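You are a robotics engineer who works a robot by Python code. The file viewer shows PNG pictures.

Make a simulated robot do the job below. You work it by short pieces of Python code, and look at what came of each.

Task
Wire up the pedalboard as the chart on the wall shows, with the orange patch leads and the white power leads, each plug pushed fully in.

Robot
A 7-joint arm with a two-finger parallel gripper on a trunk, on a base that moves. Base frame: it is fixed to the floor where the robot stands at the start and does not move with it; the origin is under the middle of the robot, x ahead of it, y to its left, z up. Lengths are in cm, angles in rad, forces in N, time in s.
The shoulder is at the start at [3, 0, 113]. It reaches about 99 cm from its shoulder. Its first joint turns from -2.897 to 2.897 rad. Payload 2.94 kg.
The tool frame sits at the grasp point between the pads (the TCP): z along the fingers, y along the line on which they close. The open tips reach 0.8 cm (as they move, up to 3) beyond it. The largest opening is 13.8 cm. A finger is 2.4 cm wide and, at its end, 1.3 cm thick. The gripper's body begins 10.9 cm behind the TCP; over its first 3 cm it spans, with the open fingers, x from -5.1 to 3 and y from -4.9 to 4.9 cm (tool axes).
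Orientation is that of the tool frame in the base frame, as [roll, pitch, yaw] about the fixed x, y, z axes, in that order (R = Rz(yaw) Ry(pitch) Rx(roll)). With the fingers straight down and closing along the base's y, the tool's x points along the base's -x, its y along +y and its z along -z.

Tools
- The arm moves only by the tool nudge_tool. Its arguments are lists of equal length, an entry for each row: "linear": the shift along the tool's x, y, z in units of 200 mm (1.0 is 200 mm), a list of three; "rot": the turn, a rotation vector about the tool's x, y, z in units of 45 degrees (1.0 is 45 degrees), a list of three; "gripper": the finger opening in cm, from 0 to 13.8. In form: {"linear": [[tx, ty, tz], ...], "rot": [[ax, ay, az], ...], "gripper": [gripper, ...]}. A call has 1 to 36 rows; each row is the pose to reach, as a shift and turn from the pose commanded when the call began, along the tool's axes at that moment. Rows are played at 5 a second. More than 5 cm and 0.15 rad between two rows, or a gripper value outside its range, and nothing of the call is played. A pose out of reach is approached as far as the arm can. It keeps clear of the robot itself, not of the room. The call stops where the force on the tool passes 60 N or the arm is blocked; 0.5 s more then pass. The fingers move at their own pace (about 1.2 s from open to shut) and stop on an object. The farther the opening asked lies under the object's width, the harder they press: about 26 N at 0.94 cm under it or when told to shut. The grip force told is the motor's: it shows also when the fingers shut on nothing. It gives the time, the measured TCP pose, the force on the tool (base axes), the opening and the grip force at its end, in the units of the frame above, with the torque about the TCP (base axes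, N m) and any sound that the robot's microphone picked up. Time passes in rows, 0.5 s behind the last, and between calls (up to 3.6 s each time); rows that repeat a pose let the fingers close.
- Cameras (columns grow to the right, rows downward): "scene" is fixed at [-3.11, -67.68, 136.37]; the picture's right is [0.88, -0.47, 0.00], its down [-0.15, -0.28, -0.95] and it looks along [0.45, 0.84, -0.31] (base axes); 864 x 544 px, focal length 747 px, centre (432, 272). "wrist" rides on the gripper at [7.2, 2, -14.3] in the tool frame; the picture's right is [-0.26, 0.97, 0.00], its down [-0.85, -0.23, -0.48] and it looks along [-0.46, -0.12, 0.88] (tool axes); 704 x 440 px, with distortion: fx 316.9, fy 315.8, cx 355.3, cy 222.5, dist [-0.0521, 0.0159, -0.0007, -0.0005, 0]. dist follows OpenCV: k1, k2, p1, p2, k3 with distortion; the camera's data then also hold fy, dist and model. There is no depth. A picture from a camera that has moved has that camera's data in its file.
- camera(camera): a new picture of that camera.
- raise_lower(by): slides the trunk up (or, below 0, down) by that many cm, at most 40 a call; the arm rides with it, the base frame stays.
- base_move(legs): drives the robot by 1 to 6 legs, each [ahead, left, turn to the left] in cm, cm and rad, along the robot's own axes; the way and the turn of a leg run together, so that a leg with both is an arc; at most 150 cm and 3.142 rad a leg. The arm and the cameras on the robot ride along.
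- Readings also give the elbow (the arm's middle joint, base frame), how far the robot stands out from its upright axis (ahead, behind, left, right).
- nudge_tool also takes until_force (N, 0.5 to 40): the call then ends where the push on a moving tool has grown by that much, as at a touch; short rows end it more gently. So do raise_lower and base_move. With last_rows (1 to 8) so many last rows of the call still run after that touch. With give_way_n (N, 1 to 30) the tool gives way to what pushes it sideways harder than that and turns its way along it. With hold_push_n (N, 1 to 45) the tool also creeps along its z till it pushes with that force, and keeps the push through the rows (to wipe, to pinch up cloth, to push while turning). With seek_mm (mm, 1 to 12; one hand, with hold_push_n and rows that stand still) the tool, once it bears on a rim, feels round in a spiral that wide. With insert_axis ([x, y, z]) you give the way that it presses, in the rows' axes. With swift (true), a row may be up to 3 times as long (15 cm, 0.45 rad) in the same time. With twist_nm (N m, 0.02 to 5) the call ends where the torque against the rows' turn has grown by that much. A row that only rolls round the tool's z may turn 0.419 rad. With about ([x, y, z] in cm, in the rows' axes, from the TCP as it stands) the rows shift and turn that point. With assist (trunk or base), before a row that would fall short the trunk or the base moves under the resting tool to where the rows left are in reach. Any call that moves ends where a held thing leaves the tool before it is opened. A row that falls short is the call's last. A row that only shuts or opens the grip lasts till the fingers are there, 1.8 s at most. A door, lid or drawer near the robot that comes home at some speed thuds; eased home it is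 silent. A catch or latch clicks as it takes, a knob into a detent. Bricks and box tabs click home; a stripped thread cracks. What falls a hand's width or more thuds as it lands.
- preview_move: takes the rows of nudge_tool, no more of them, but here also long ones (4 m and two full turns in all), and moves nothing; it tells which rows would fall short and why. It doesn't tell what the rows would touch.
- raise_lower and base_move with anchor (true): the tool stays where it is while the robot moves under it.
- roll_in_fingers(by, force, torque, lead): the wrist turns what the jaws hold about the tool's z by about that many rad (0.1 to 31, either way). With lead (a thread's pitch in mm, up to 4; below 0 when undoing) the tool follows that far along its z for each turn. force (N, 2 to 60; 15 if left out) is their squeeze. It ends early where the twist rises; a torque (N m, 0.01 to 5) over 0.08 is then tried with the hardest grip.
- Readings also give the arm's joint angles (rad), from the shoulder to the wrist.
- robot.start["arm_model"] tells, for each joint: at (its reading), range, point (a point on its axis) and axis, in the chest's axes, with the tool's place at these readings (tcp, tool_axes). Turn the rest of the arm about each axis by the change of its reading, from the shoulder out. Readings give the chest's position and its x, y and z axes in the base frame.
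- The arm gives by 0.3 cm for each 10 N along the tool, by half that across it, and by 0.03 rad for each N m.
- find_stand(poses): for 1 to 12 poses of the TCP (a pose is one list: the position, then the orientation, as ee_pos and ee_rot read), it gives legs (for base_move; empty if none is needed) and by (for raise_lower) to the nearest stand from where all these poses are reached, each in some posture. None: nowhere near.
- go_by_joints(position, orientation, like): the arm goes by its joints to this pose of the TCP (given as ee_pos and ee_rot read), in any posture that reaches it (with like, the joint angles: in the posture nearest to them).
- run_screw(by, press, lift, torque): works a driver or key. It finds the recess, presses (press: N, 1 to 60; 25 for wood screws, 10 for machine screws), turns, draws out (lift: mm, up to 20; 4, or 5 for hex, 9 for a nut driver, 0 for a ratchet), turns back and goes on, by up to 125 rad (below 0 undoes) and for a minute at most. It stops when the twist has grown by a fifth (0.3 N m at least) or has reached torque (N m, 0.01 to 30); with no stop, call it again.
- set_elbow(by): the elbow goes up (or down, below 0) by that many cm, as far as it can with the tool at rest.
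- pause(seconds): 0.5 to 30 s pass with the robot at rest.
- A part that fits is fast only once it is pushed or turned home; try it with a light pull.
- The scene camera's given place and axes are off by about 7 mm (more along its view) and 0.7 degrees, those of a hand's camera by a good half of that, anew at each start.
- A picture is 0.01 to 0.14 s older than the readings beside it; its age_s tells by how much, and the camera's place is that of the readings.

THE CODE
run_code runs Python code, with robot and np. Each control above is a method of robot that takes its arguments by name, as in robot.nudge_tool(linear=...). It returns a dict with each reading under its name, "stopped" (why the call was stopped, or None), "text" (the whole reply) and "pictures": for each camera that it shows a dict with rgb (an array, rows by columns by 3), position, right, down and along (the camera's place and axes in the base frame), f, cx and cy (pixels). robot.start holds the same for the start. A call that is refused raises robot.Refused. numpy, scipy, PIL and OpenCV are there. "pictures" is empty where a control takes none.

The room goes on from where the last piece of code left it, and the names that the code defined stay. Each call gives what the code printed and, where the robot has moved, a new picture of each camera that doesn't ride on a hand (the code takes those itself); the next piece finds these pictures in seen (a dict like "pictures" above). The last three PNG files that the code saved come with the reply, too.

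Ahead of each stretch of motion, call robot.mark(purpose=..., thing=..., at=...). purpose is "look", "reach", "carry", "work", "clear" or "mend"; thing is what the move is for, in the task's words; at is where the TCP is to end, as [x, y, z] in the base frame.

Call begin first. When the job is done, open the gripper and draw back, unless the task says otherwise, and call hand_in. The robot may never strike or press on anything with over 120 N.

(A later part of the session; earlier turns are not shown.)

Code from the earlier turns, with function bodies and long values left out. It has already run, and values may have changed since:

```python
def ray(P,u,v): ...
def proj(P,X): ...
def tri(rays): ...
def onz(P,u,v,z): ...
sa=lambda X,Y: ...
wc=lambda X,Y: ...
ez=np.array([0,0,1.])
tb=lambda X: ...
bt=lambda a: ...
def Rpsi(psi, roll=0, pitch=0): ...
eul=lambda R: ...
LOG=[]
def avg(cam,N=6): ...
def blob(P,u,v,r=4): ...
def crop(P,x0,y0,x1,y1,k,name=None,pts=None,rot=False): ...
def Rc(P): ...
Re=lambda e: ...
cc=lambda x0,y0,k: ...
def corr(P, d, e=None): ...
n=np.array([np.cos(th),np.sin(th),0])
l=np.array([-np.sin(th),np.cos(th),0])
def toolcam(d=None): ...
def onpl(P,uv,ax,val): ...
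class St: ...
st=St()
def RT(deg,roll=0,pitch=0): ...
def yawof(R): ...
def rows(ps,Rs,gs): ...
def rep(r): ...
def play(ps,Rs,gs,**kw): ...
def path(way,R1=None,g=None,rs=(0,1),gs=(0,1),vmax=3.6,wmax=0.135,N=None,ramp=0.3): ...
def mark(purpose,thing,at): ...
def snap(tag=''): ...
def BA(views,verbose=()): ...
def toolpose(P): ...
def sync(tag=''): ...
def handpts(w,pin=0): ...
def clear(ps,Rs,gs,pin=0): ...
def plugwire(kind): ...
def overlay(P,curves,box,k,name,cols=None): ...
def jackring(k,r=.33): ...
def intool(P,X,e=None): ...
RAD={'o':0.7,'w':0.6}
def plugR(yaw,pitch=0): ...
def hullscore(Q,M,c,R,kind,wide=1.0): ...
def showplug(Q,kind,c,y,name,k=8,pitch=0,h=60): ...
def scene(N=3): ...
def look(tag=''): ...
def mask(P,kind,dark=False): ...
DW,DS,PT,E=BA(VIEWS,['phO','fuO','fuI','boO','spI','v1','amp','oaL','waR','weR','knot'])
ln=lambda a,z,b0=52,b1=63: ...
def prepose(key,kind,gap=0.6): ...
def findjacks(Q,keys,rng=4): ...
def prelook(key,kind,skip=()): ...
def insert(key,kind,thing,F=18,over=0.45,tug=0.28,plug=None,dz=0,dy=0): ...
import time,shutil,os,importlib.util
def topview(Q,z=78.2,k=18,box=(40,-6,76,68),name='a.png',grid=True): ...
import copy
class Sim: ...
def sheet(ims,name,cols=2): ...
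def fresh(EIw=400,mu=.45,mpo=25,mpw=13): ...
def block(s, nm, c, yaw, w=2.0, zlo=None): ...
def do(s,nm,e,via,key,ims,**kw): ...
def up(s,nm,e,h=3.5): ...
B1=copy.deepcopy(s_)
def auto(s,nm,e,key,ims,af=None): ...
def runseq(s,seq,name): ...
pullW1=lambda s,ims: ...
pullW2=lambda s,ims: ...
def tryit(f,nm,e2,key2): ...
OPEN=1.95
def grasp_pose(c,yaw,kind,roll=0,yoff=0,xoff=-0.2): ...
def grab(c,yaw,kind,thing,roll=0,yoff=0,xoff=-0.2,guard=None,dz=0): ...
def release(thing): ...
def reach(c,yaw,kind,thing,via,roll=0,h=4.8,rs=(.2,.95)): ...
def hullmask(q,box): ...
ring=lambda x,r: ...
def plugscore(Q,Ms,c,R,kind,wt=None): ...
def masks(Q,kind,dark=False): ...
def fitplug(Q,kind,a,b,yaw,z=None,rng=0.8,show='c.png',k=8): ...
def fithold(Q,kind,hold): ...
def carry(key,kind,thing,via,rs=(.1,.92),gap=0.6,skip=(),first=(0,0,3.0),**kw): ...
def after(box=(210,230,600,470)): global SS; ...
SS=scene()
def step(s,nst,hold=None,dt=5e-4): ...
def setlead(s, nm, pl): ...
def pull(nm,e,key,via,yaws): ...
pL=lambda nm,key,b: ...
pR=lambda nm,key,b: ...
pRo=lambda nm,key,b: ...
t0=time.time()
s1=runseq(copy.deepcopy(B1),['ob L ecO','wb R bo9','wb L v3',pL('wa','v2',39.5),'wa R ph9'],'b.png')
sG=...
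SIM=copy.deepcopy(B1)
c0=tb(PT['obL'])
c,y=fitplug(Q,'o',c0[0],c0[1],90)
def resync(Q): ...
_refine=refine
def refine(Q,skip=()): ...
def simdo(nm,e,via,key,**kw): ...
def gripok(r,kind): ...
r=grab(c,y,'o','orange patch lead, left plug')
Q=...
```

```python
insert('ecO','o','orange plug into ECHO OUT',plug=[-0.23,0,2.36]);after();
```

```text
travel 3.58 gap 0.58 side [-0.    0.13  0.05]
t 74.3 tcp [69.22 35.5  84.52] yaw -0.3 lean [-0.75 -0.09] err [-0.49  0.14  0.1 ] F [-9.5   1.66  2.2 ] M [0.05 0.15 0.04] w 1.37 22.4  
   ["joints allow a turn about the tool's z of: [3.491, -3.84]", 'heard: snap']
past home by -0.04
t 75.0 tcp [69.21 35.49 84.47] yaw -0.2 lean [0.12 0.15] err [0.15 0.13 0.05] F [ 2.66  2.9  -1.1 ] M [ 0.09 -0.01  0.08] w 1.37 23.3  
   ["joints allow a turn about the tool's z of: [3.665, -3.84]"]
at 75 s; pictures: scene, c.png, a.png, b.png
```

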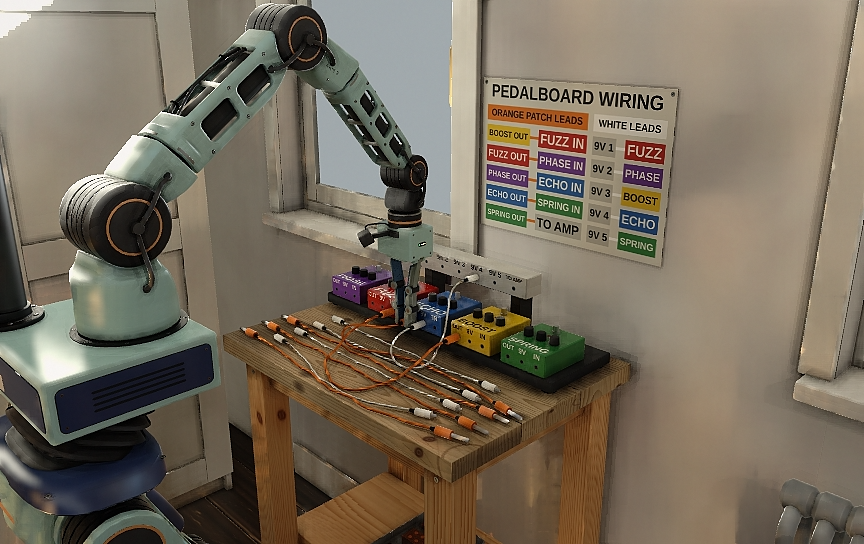

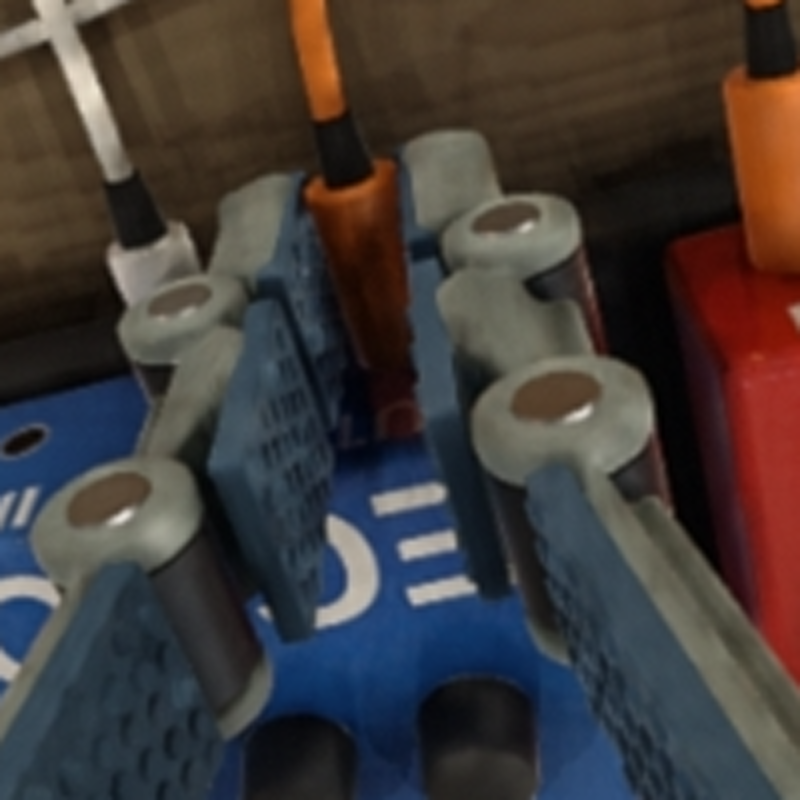

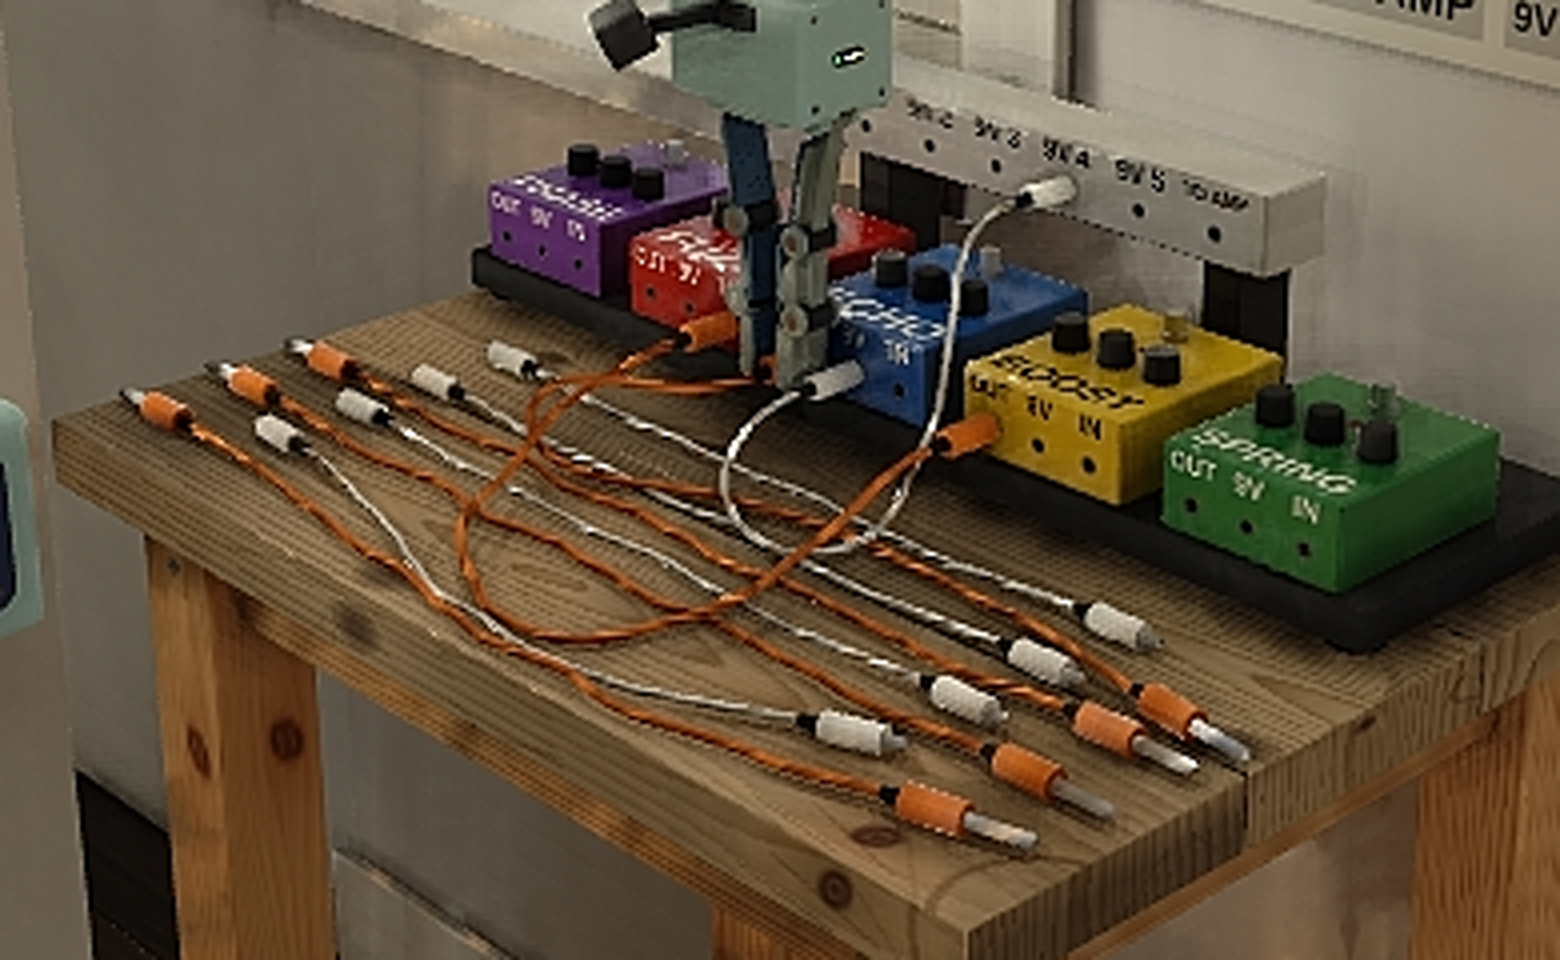

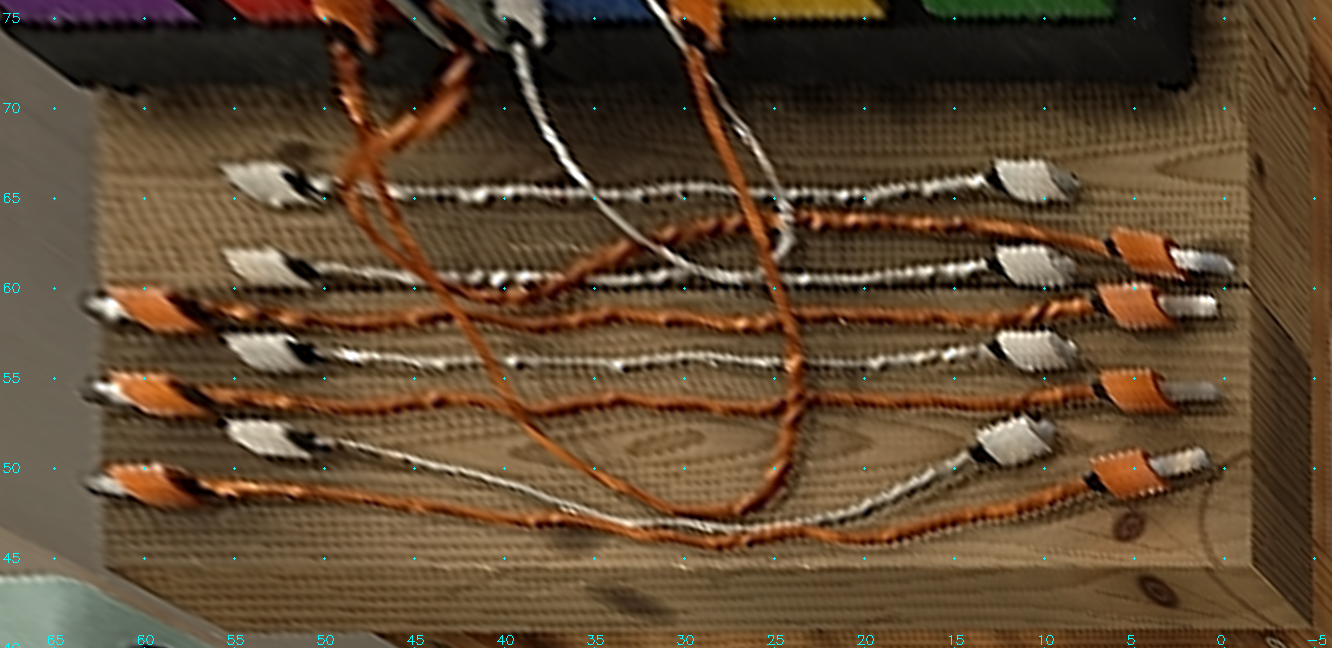

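```python
def release(thing):
    F=tb(st.r['ft_force']);mark('clear',thing,tb(st.p));p=st.p+0.12*n+l*np.clip(F[1]*0.04,-.2,.2);play([p]*2,[st.R]*2,[OPEN]*2)
def reach(c,yaw,kind,thing,via,roll=0,h=4.8,rs=(.2,.95),g=None,rise=2.2):
    gp,gR=grasp_pose(c,yaw,kind,roll);hov=gp+[0,0,h];here=tb(st.p)
    way=[here+[-0.25,0,rise]]+[np.array(v,float) for v in via];d=way[-1]-hov;d[2]=0;d*=min(1,1.2/(np.linalg.norm(d)+1e-6))
    pl=path(way+[hov+d+[0,0,1.8],hov],gR,g=g,rs=rs,gs=(.4,1));clear(*pl)
    mark('reach',thing,hov);play(*pl);Q=look('hover');Q,ob=refine(Q);LOG[-1]['obs']=ob;crop(Q,0,0,704,440,2,'b.png');return Q
release('orange plug in ECHO OUT')
c0=np.array([60.82,10.15,78.46])
Q=reach(c0,-90,'w','white power lead, right plug',[[65.5,33,90.5],[61,17,91]],roll=-5,g=1.62,rise=2.6)
c,y=fitplug(Q,'w',c0[0],c0[1],-90);topview(Q,k=40,box=(52,0,70,24),z=78.3,name='a.png');
```

```text
t 75.5 tcp [69.23 35.44 84.47] yaw -0.1 lean [-0.11 -0.21] err [ 0.04 -0.03  0.05] F [-0.41  0.01 -0.6 ] M [-0.01 -0.05  0.02] w 1.96 0.0  
   ["joints allow a turn about the tool's z of: [3.665, -3.84]"]
rows 19 clear {'pedals': 0.2, 'knobs': 3.62, 'bar': 9.28}
t 79.6 tcp [60.53 10.44 85.98] yaw -90.5 lean [ 4.61 -0.21] err [-0.06  0.09  0.1 ] F [ 0.34 -1.03 -0.5 ] M [0.   0.   0.01] w 1.56 0.1  
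   ["joints allow a turn about the tool's z of: [2.618, -5.061]"]
cam-cmd [-0.26  0.13  0.22] ee-cmd [-0.06  0.09  0.1 ]
jacks {'boI': 0.0, 'spO': 0.2, 'sp9': 0.3, 'spI': 0.2} shift [-0.11 -0.05  0.01]
plug [60.8  10.23 78.46] yaw -90.5 score 328
at 80 s; pictures: scene, b.png, c.png, a.png
```

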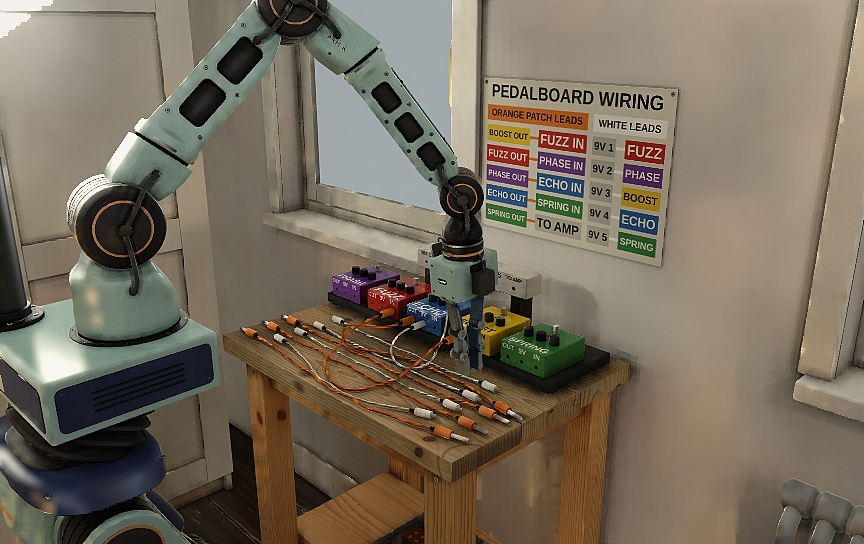

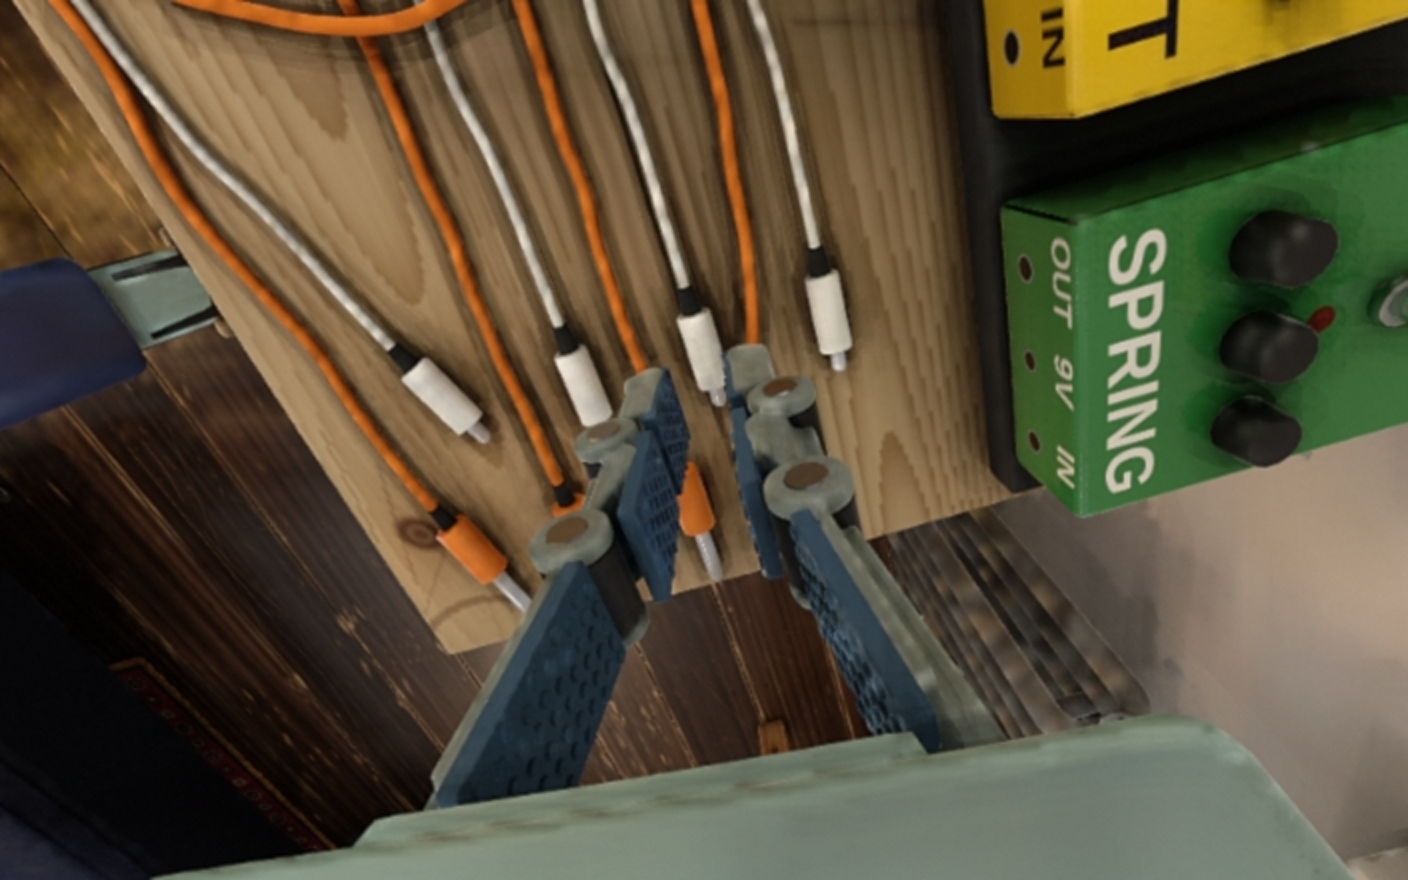

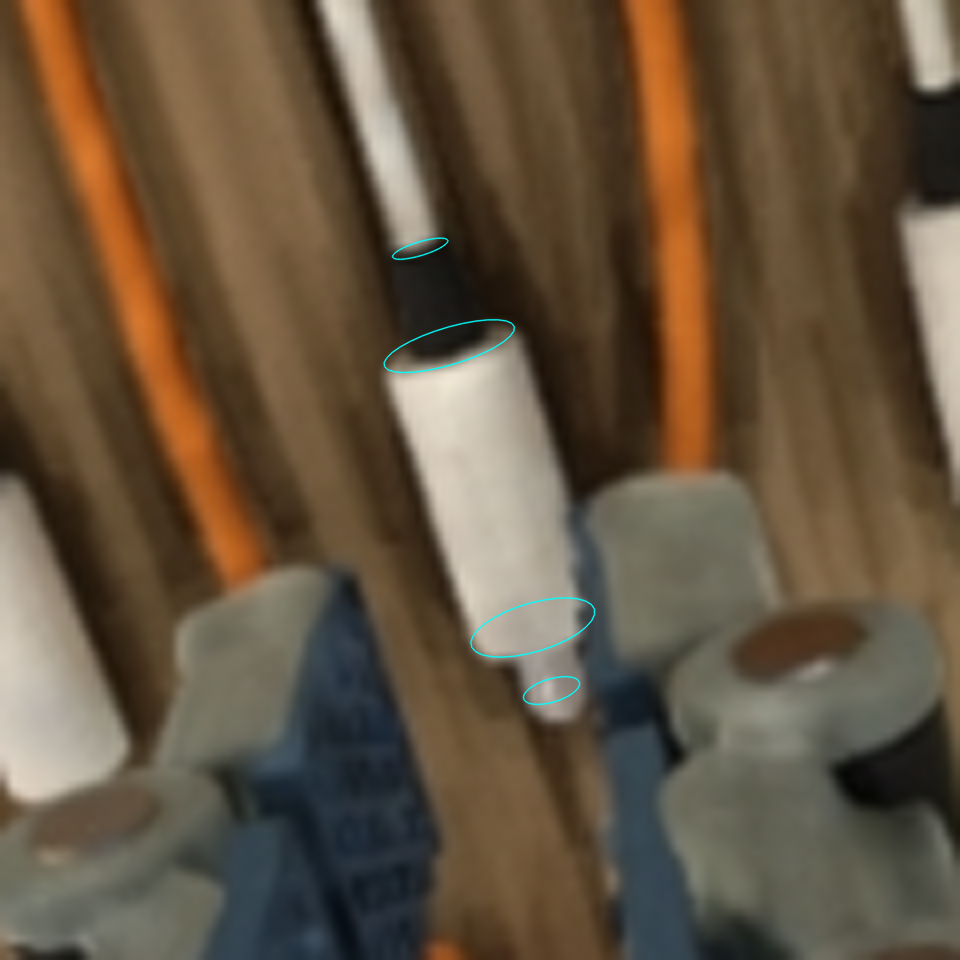

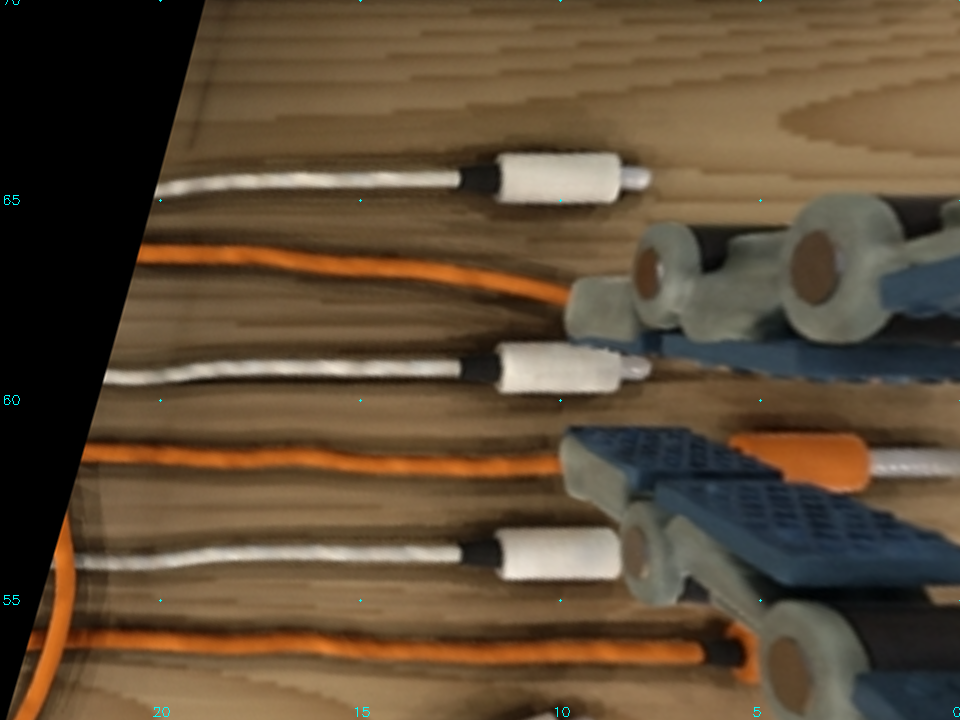

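```python
r=grab(c,y,'w','white power lead, right plug',roll=-5,guard=8)
if gripok(r,'w'):
    via=[[61,15.6,85.5],[64.5,19.6,84]]
    Q=carry('bo9','w','white power lead to BOOST 9V',via,first=(0,0,3.3));simdo('wb','R',[up(SIM,'wb','R')]+via,'bo9')
```

```text
rows 5 clear {'pedals': 7.31, 'knobs': 10.91, 'bar': 18.97}
t 83.2 tcp [60.75 10.33 81.23] yaw -90.5 lean [5.3  0.07] err [ 0.17 -0.1   0.15] F [1.15 0.41 2.7 ] M [-0.01 -0.04  0.  ] w 1.19 25.8  
   ['mean force: [0.32, 0.25, 2.79]', "joints allow a turn about the tool's z of: [2.793, -5.061]"]
rows 17 clear {'pedals': 0.36, 'knobs': 3.96, 'bar': 10.62}
t 86.8 tcp [67.98 20.16 84.74] yaw 0.0 lean [0.23 0.26] err [0.19 0.08 0.05] F [ 0.64 -0.69 -0.8 ] M [ 0.03 -0.03 -0.01] w 1.19 25.5  
   ["joints allow a turn about the tool's z of: [3.84, -3.491]"]
cam-cmd [ 0.16  0.   -0.05] ee-cmd [0.19 0.08 0.05]
jacks {'ecI': 0.1, 'spO': 0.0, 'spI': 0.1} shift [ 0.02  0.   -0.01]
jack in tool [-3.   -0.05  2.63] hold [-0.2   0.    2.63] seen [-0.1   0.01  2.63]
wb R from [60.8  10.23 78.49] yaw -90 pitch 4 {'oc': (-2.4, -0.2)} -> bo9 {} {} | other [60.67 52.01 78.49] yaw 106
at 87 s; pictures: scene, c.png, b.png
```

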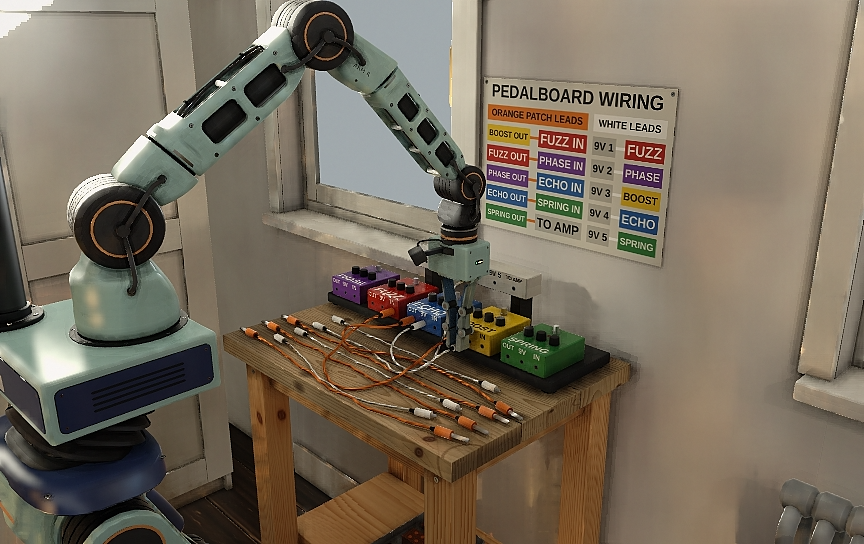

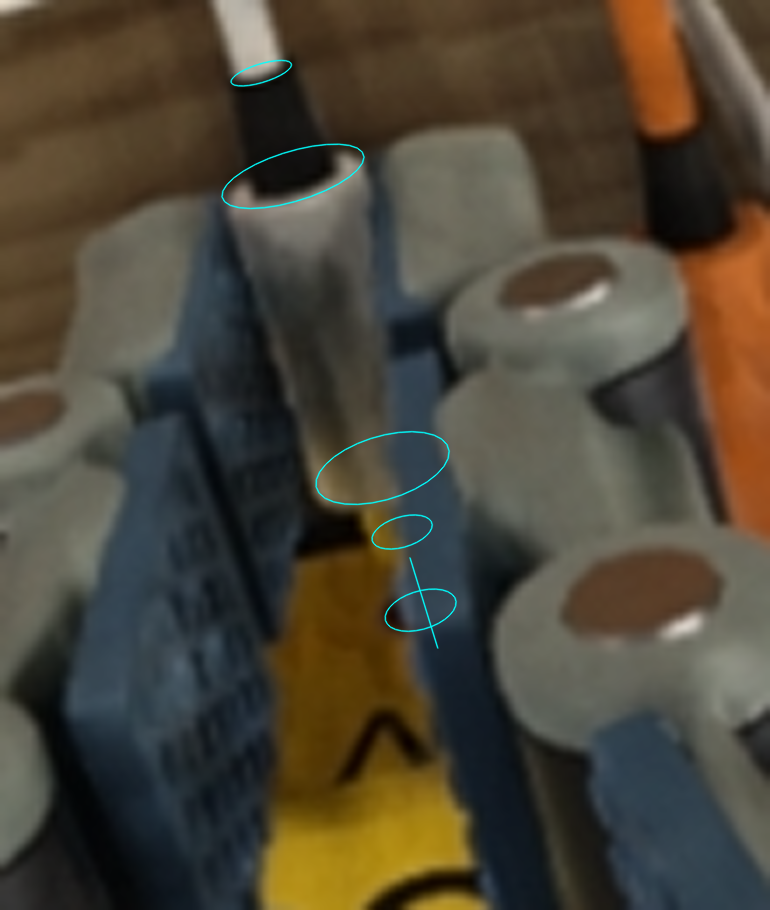

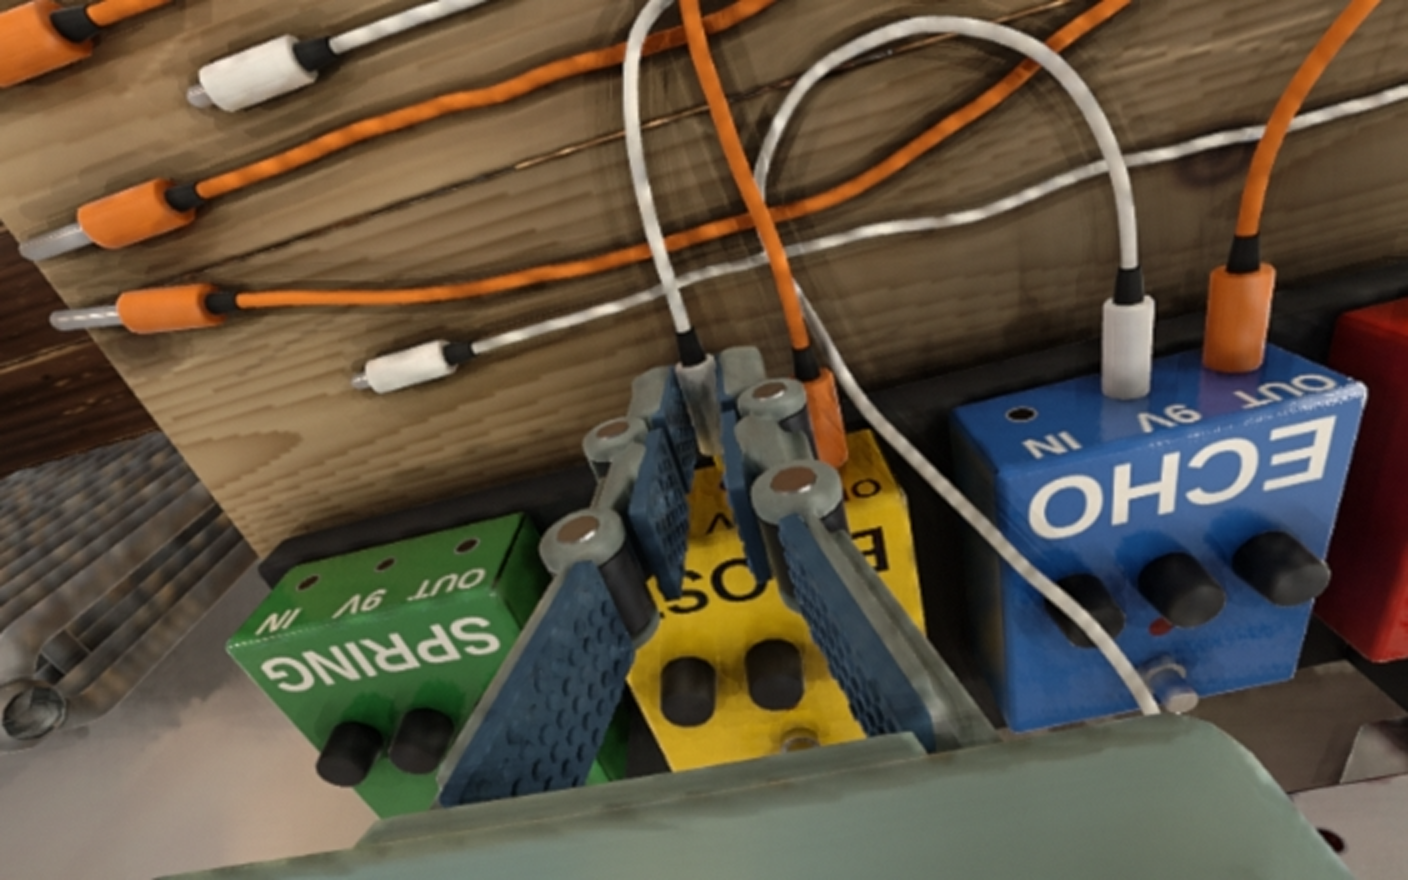

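```python
insert('bo9','w','white plug into BOOST 9V',plug=[-0.17,0,2.71]);after();
```

```text
travel 1.44 gap 0.49 side [ 0.   -0.03  0.09]
t 88.4 tcp [69.26 20.09 84.76] yaw 0.1 lean [-0.8  -0.04] err [-0.57  0.01 -0.01] F [-5.23  0.6  -0.7 ] M [0.05 0.16 0.04] w 1.19 26.6  
   ["joints allow a turn about the tool's z of: [3.84, -3.491]", 'heard: snap']
past home by -0.12
t 89.1 tcp [69.25 20.1  84.74] yaw 0.1 lean [-0.23 -0.03] err [-0.14  0.01 -0.03] F [ 0.47  1.74 -2.8 ] M [0.04 0.05 0.03] w 1.19 25.6  
   ["joints allow a turn about the tool's z of: [3.84, -3.491]"]
at 89 s; pictures: scene, c.png, a.png, b.png
```

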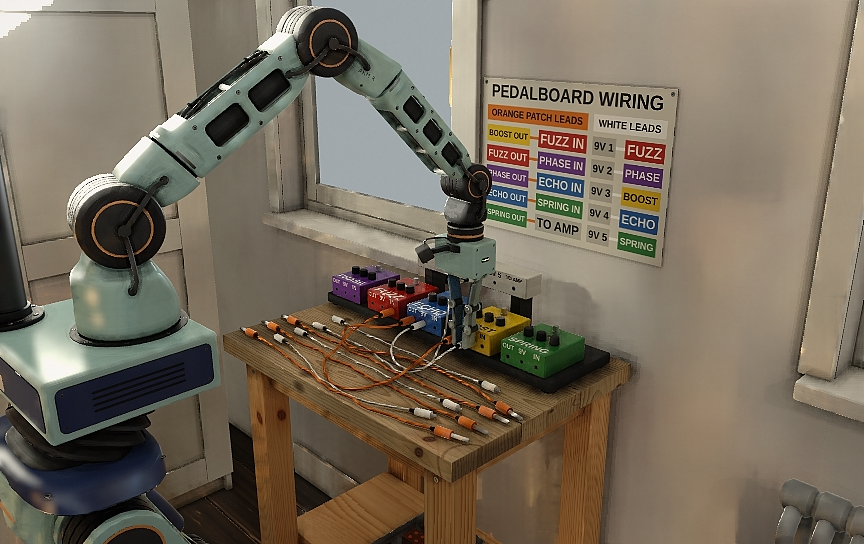

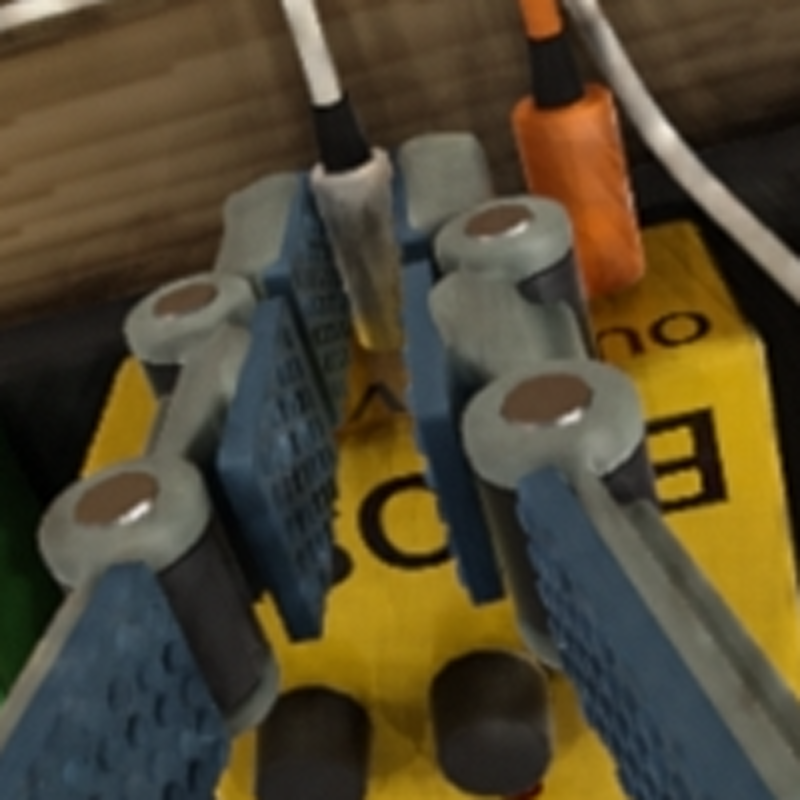

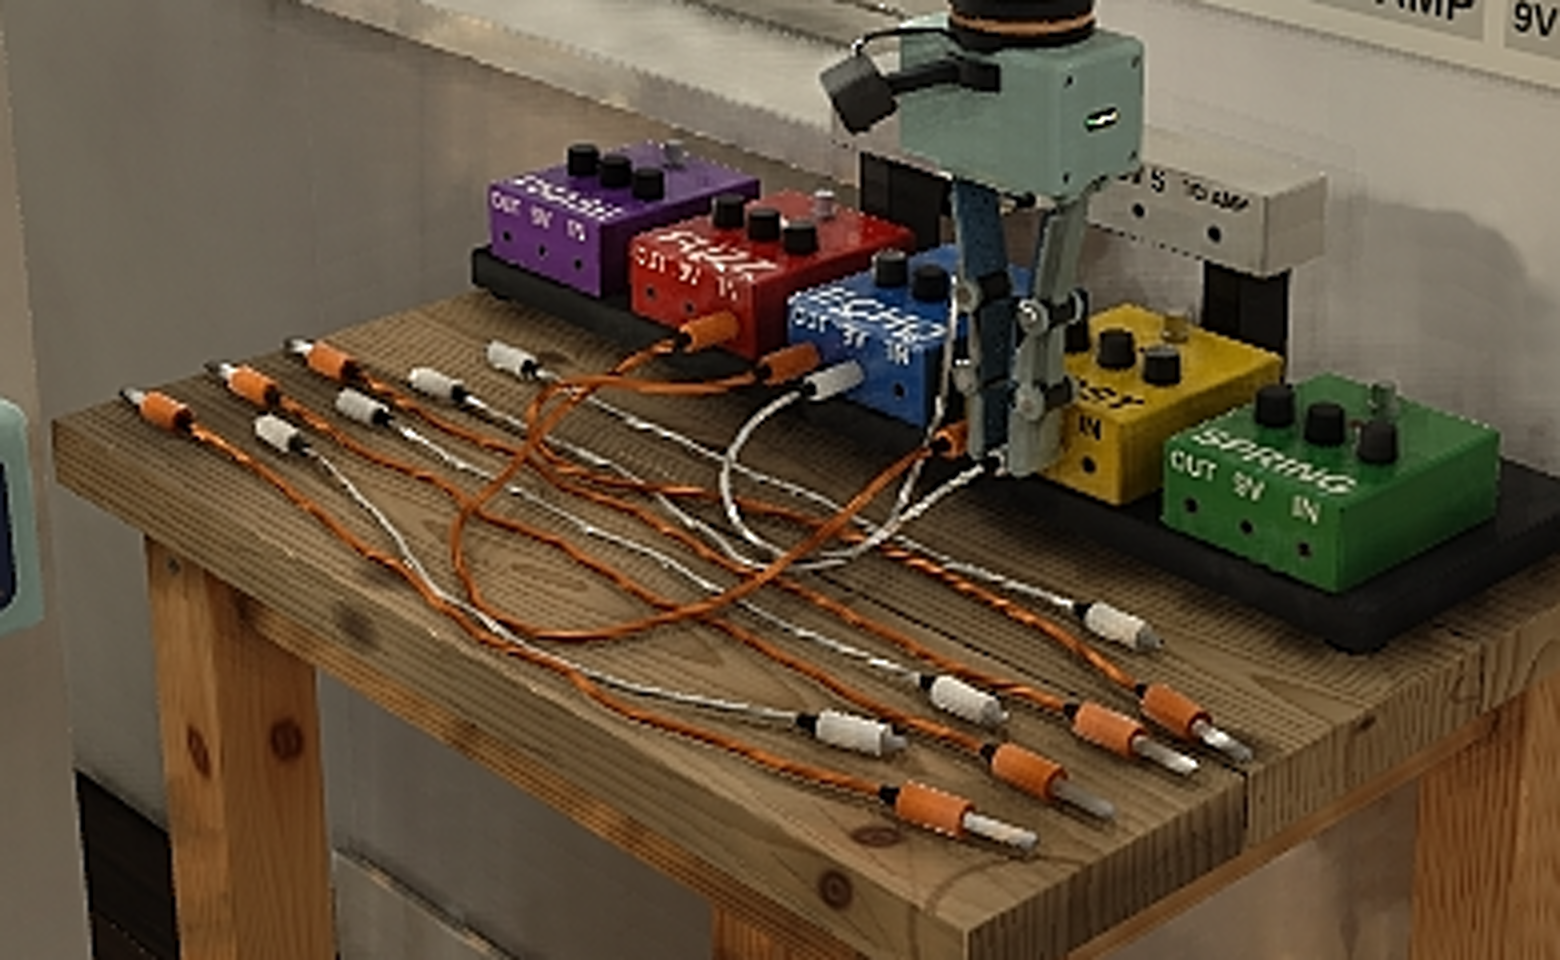

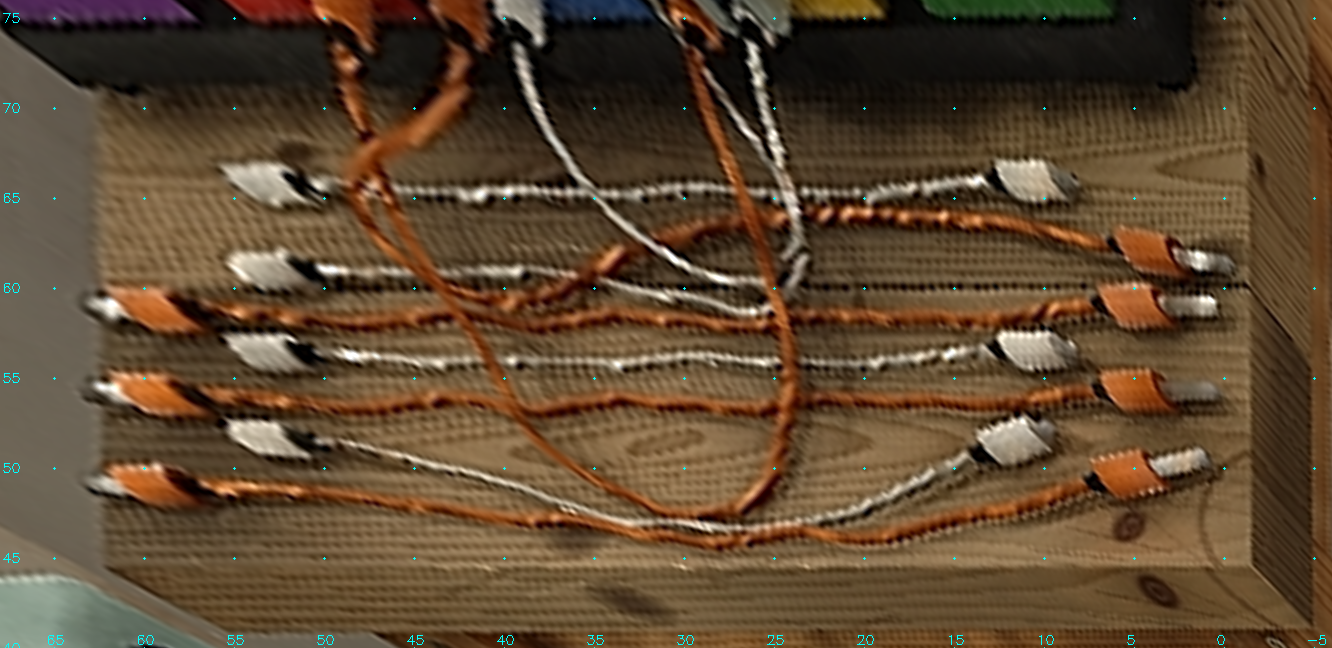

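```python
mark('work','white plug in BOOST 9V, light pull',tb(st.p))
p=st.p-0.27*n-0.06*ez;play([p,p],[st.R]*2,[st.g]*2)
ims=[]
for mc_ in(.45,1.0):
    for via in([[60.7,41.7,90],[72,35.6,92]],[[55,44,85],[56,36,88],[72,34.7,91]],[[62,46,87],[73,37,91]]):
        s_=copy.deepcopy(SIM);s_.mc=mc_;do(s_,'wb','L',[up(s_,'wb','L')]+via,'v3',ims);print(s_.Fmax)
sheet(ims,'a.png',3);SIM.onscene(SS,(210,230,600,470),4,'b.png')
```

```text
t 89.6 tcp [69.23 20.1  84.72] yaw 0.0 lean [0.23 0.09] err [0.11 0.02 0.01] F [ 5.07  1.1  -4.  ] M [ 0.02 -0.08  0.02] w 1.19 25.5  
   ["joints allow a turn about the tool's z of: [3.84, -3.491]"]
wb L from [60.67 52.01 78.49] yaw 106 pitch 4 {} -> v3 {} {} | other [69.54 20.08 82.06] yaw -0
76.14539874699715
wb L from [60.67 52.01 78.49] yaw 106 pitch 4 {} -> v3 {} {} | other [69.54 20.08 82.06] yaw -0
47.85898323062503
wb L from [60.67 52.01 78.49] yaw 106 pitch 4 {} -> v3 {} {} | other [69.54 20.08 82.06] yaw -0
79.09119565253731
wb L from [60.67 52.01 78.49] yaw 106 pitch 4 {} -> v3 {} {} | other [69.54 20.08 82.06] yaw -0
79.96362747952404
wb L from [60.67 52.01 78.49] yaw 106 pitch 4 {} -> v3 {} {} | other [69.54 20.08 82.06] yaw -0
51.72598520366995
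wb L from [60.67 52.01 78.49] yaw 106 pitch 4 {} -> v3 {} {} | other [69.54 20.08 82.06] yaw -0
83.94401418061611
at 90 s; pictures: scene, a.png, b.png
```

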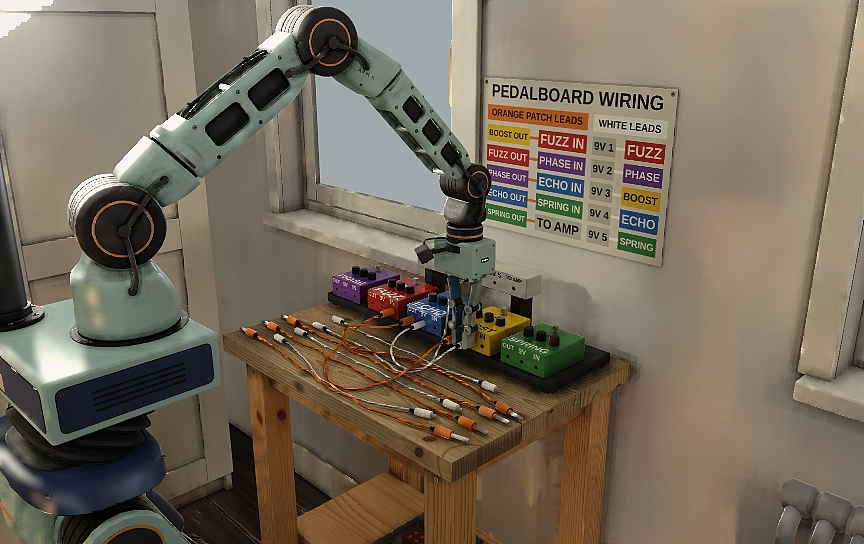

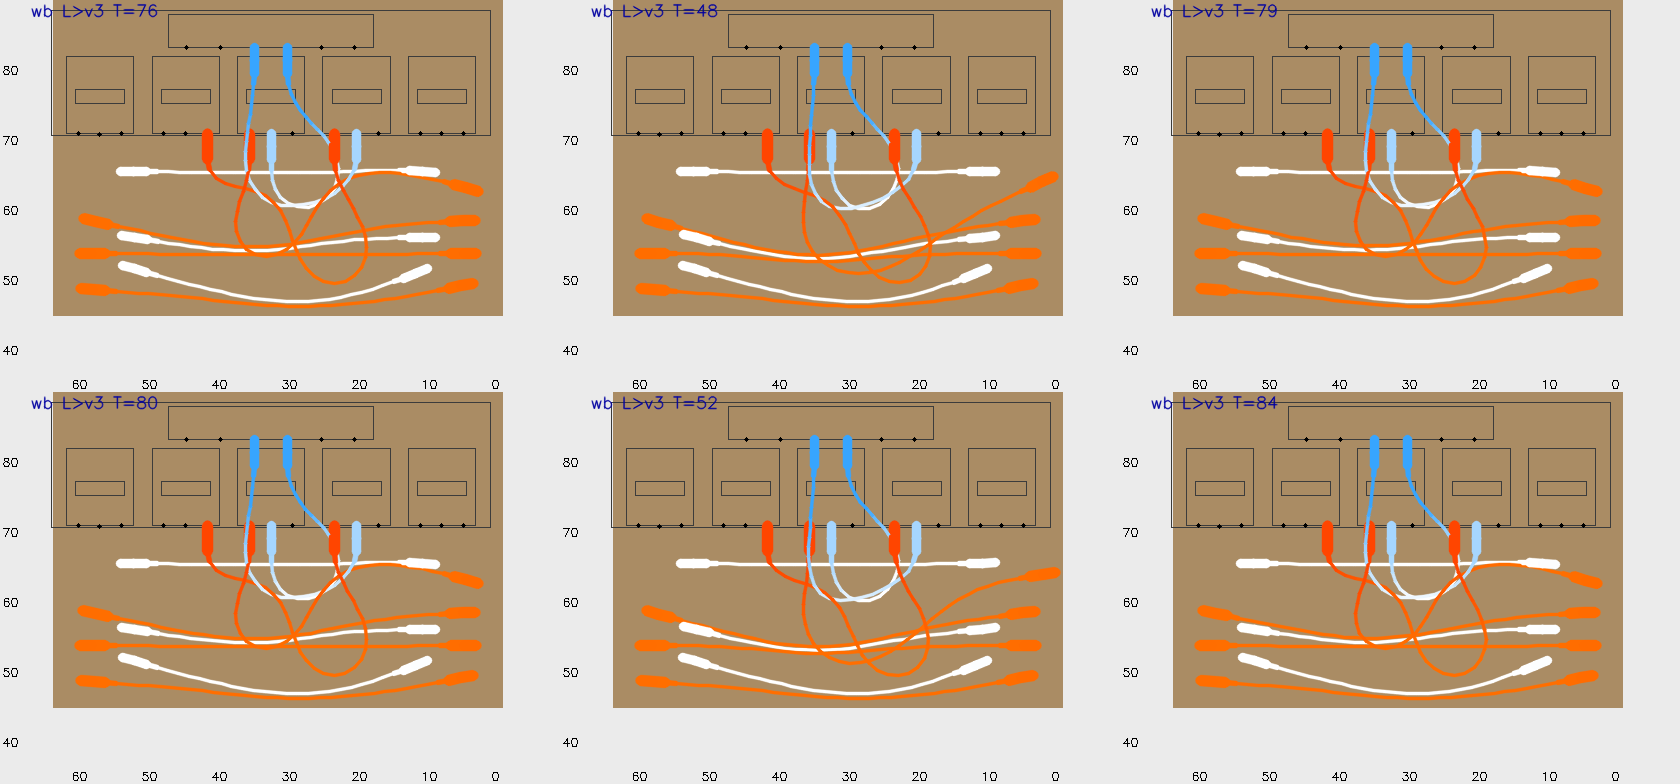

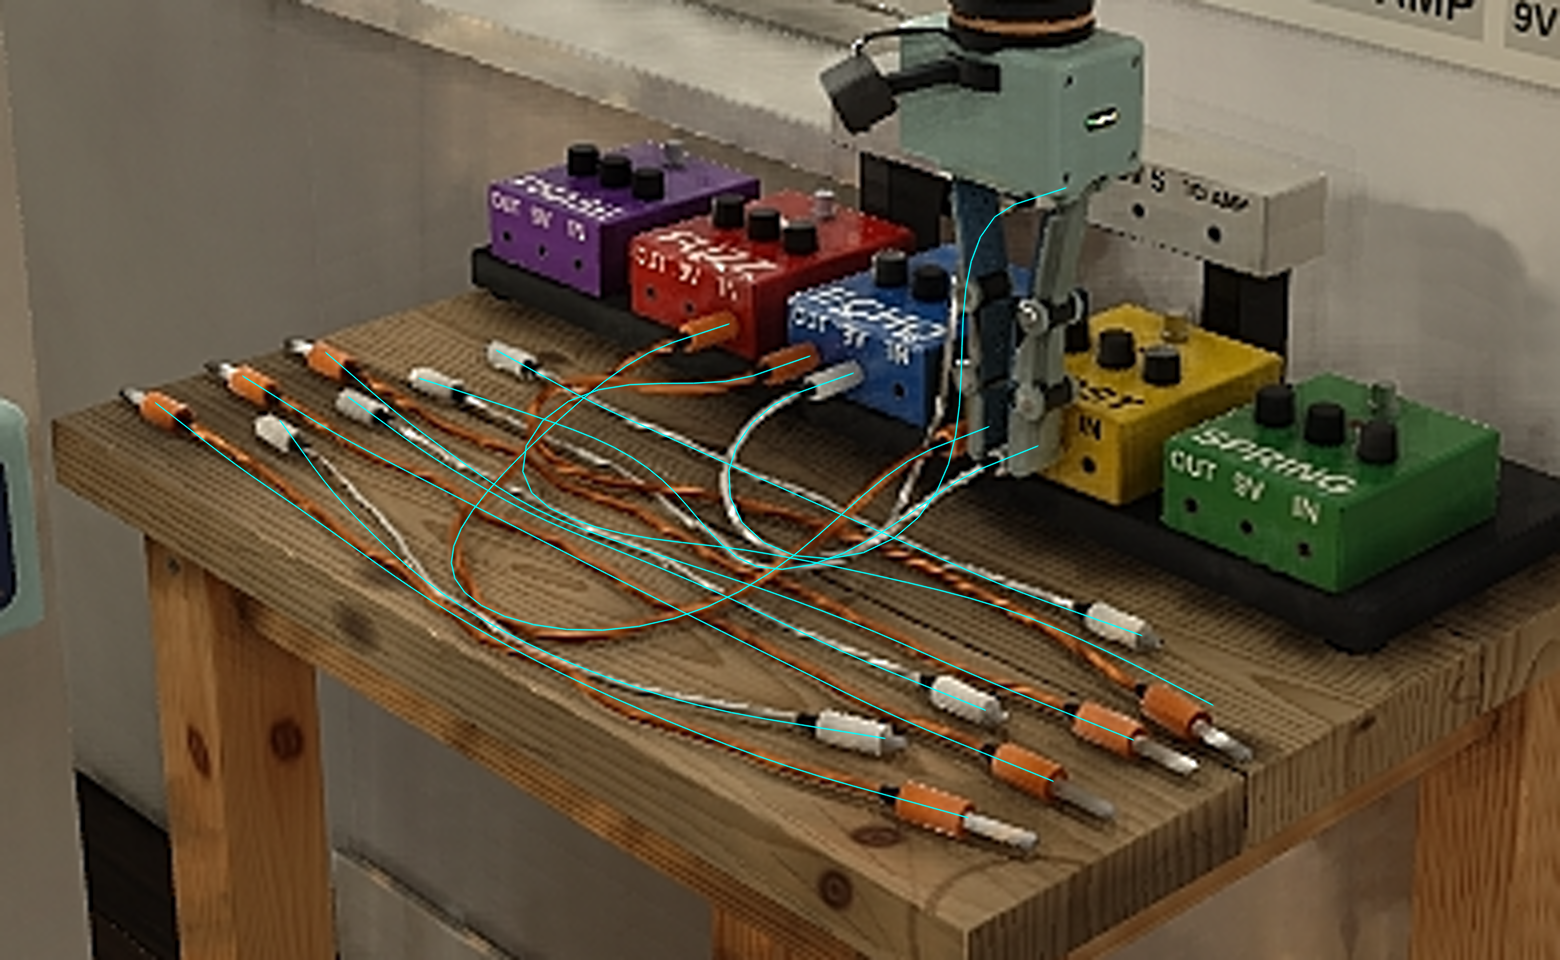

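```python
c0,y0=fitplug(SS,'w',60.7,52.3,95,show=None)
release('white plug in BOOST 9V')
Q=reach(c0,95,'w','white power lead, left plug',[[65,22,91],[61,44,92]],g=1.62,rise=2.8)
c,y=fitplug(Q,'w',c0[0],c0[1],95);topview(Q,k=40,box=(52,36,70,62),z=78.3,name='a.png');
```

```text
plug [60.65 52.16 78.46] yaw 92.0 score 13
t 90.4 tcp [69.24 20.02 84.75] yaw 0.0 lean [0.23 0.09] err [-0.   -0.1   0.04] F [-0.61  0.06 -1.  ] M [-0.01 -0.02  0.01] w 1.87 0.2  
   ["joints allow a turn about the tool's z of: [3.84, -3.491]"]
rows 20 clear {'pedals': 0.26, 'knobs': 3.56, 'bar': 9.33}
t 94.8 tcp [60.67 51.94 85.77] yaw 95.2 lean [-0.14 -0.13] err [-0.   -0.03  0.  ] F [ 0.9   1.41 -0.8 ] M [-0.02 -0.03  0.  ] w 1.61 0.1  
   ["joints allow a turn about the tool's z of: [5.061, -2.618]"]
cam-cmd [-0.12 -0.02  0.05] ee-cmd [-0.   -0.03  0.  ]
jacks {'phO': 0.1, 'ph9': 0.3, 'phI': 0.1, 'fuO': 0.0, 'fu9': 0.0} shift [-0.04  0.03 -0.01]
plug [60.56 52.08 78.46] yaw 90.2 score 337
at 95 s; pictures: scene, b.png, c.png, a.png
```

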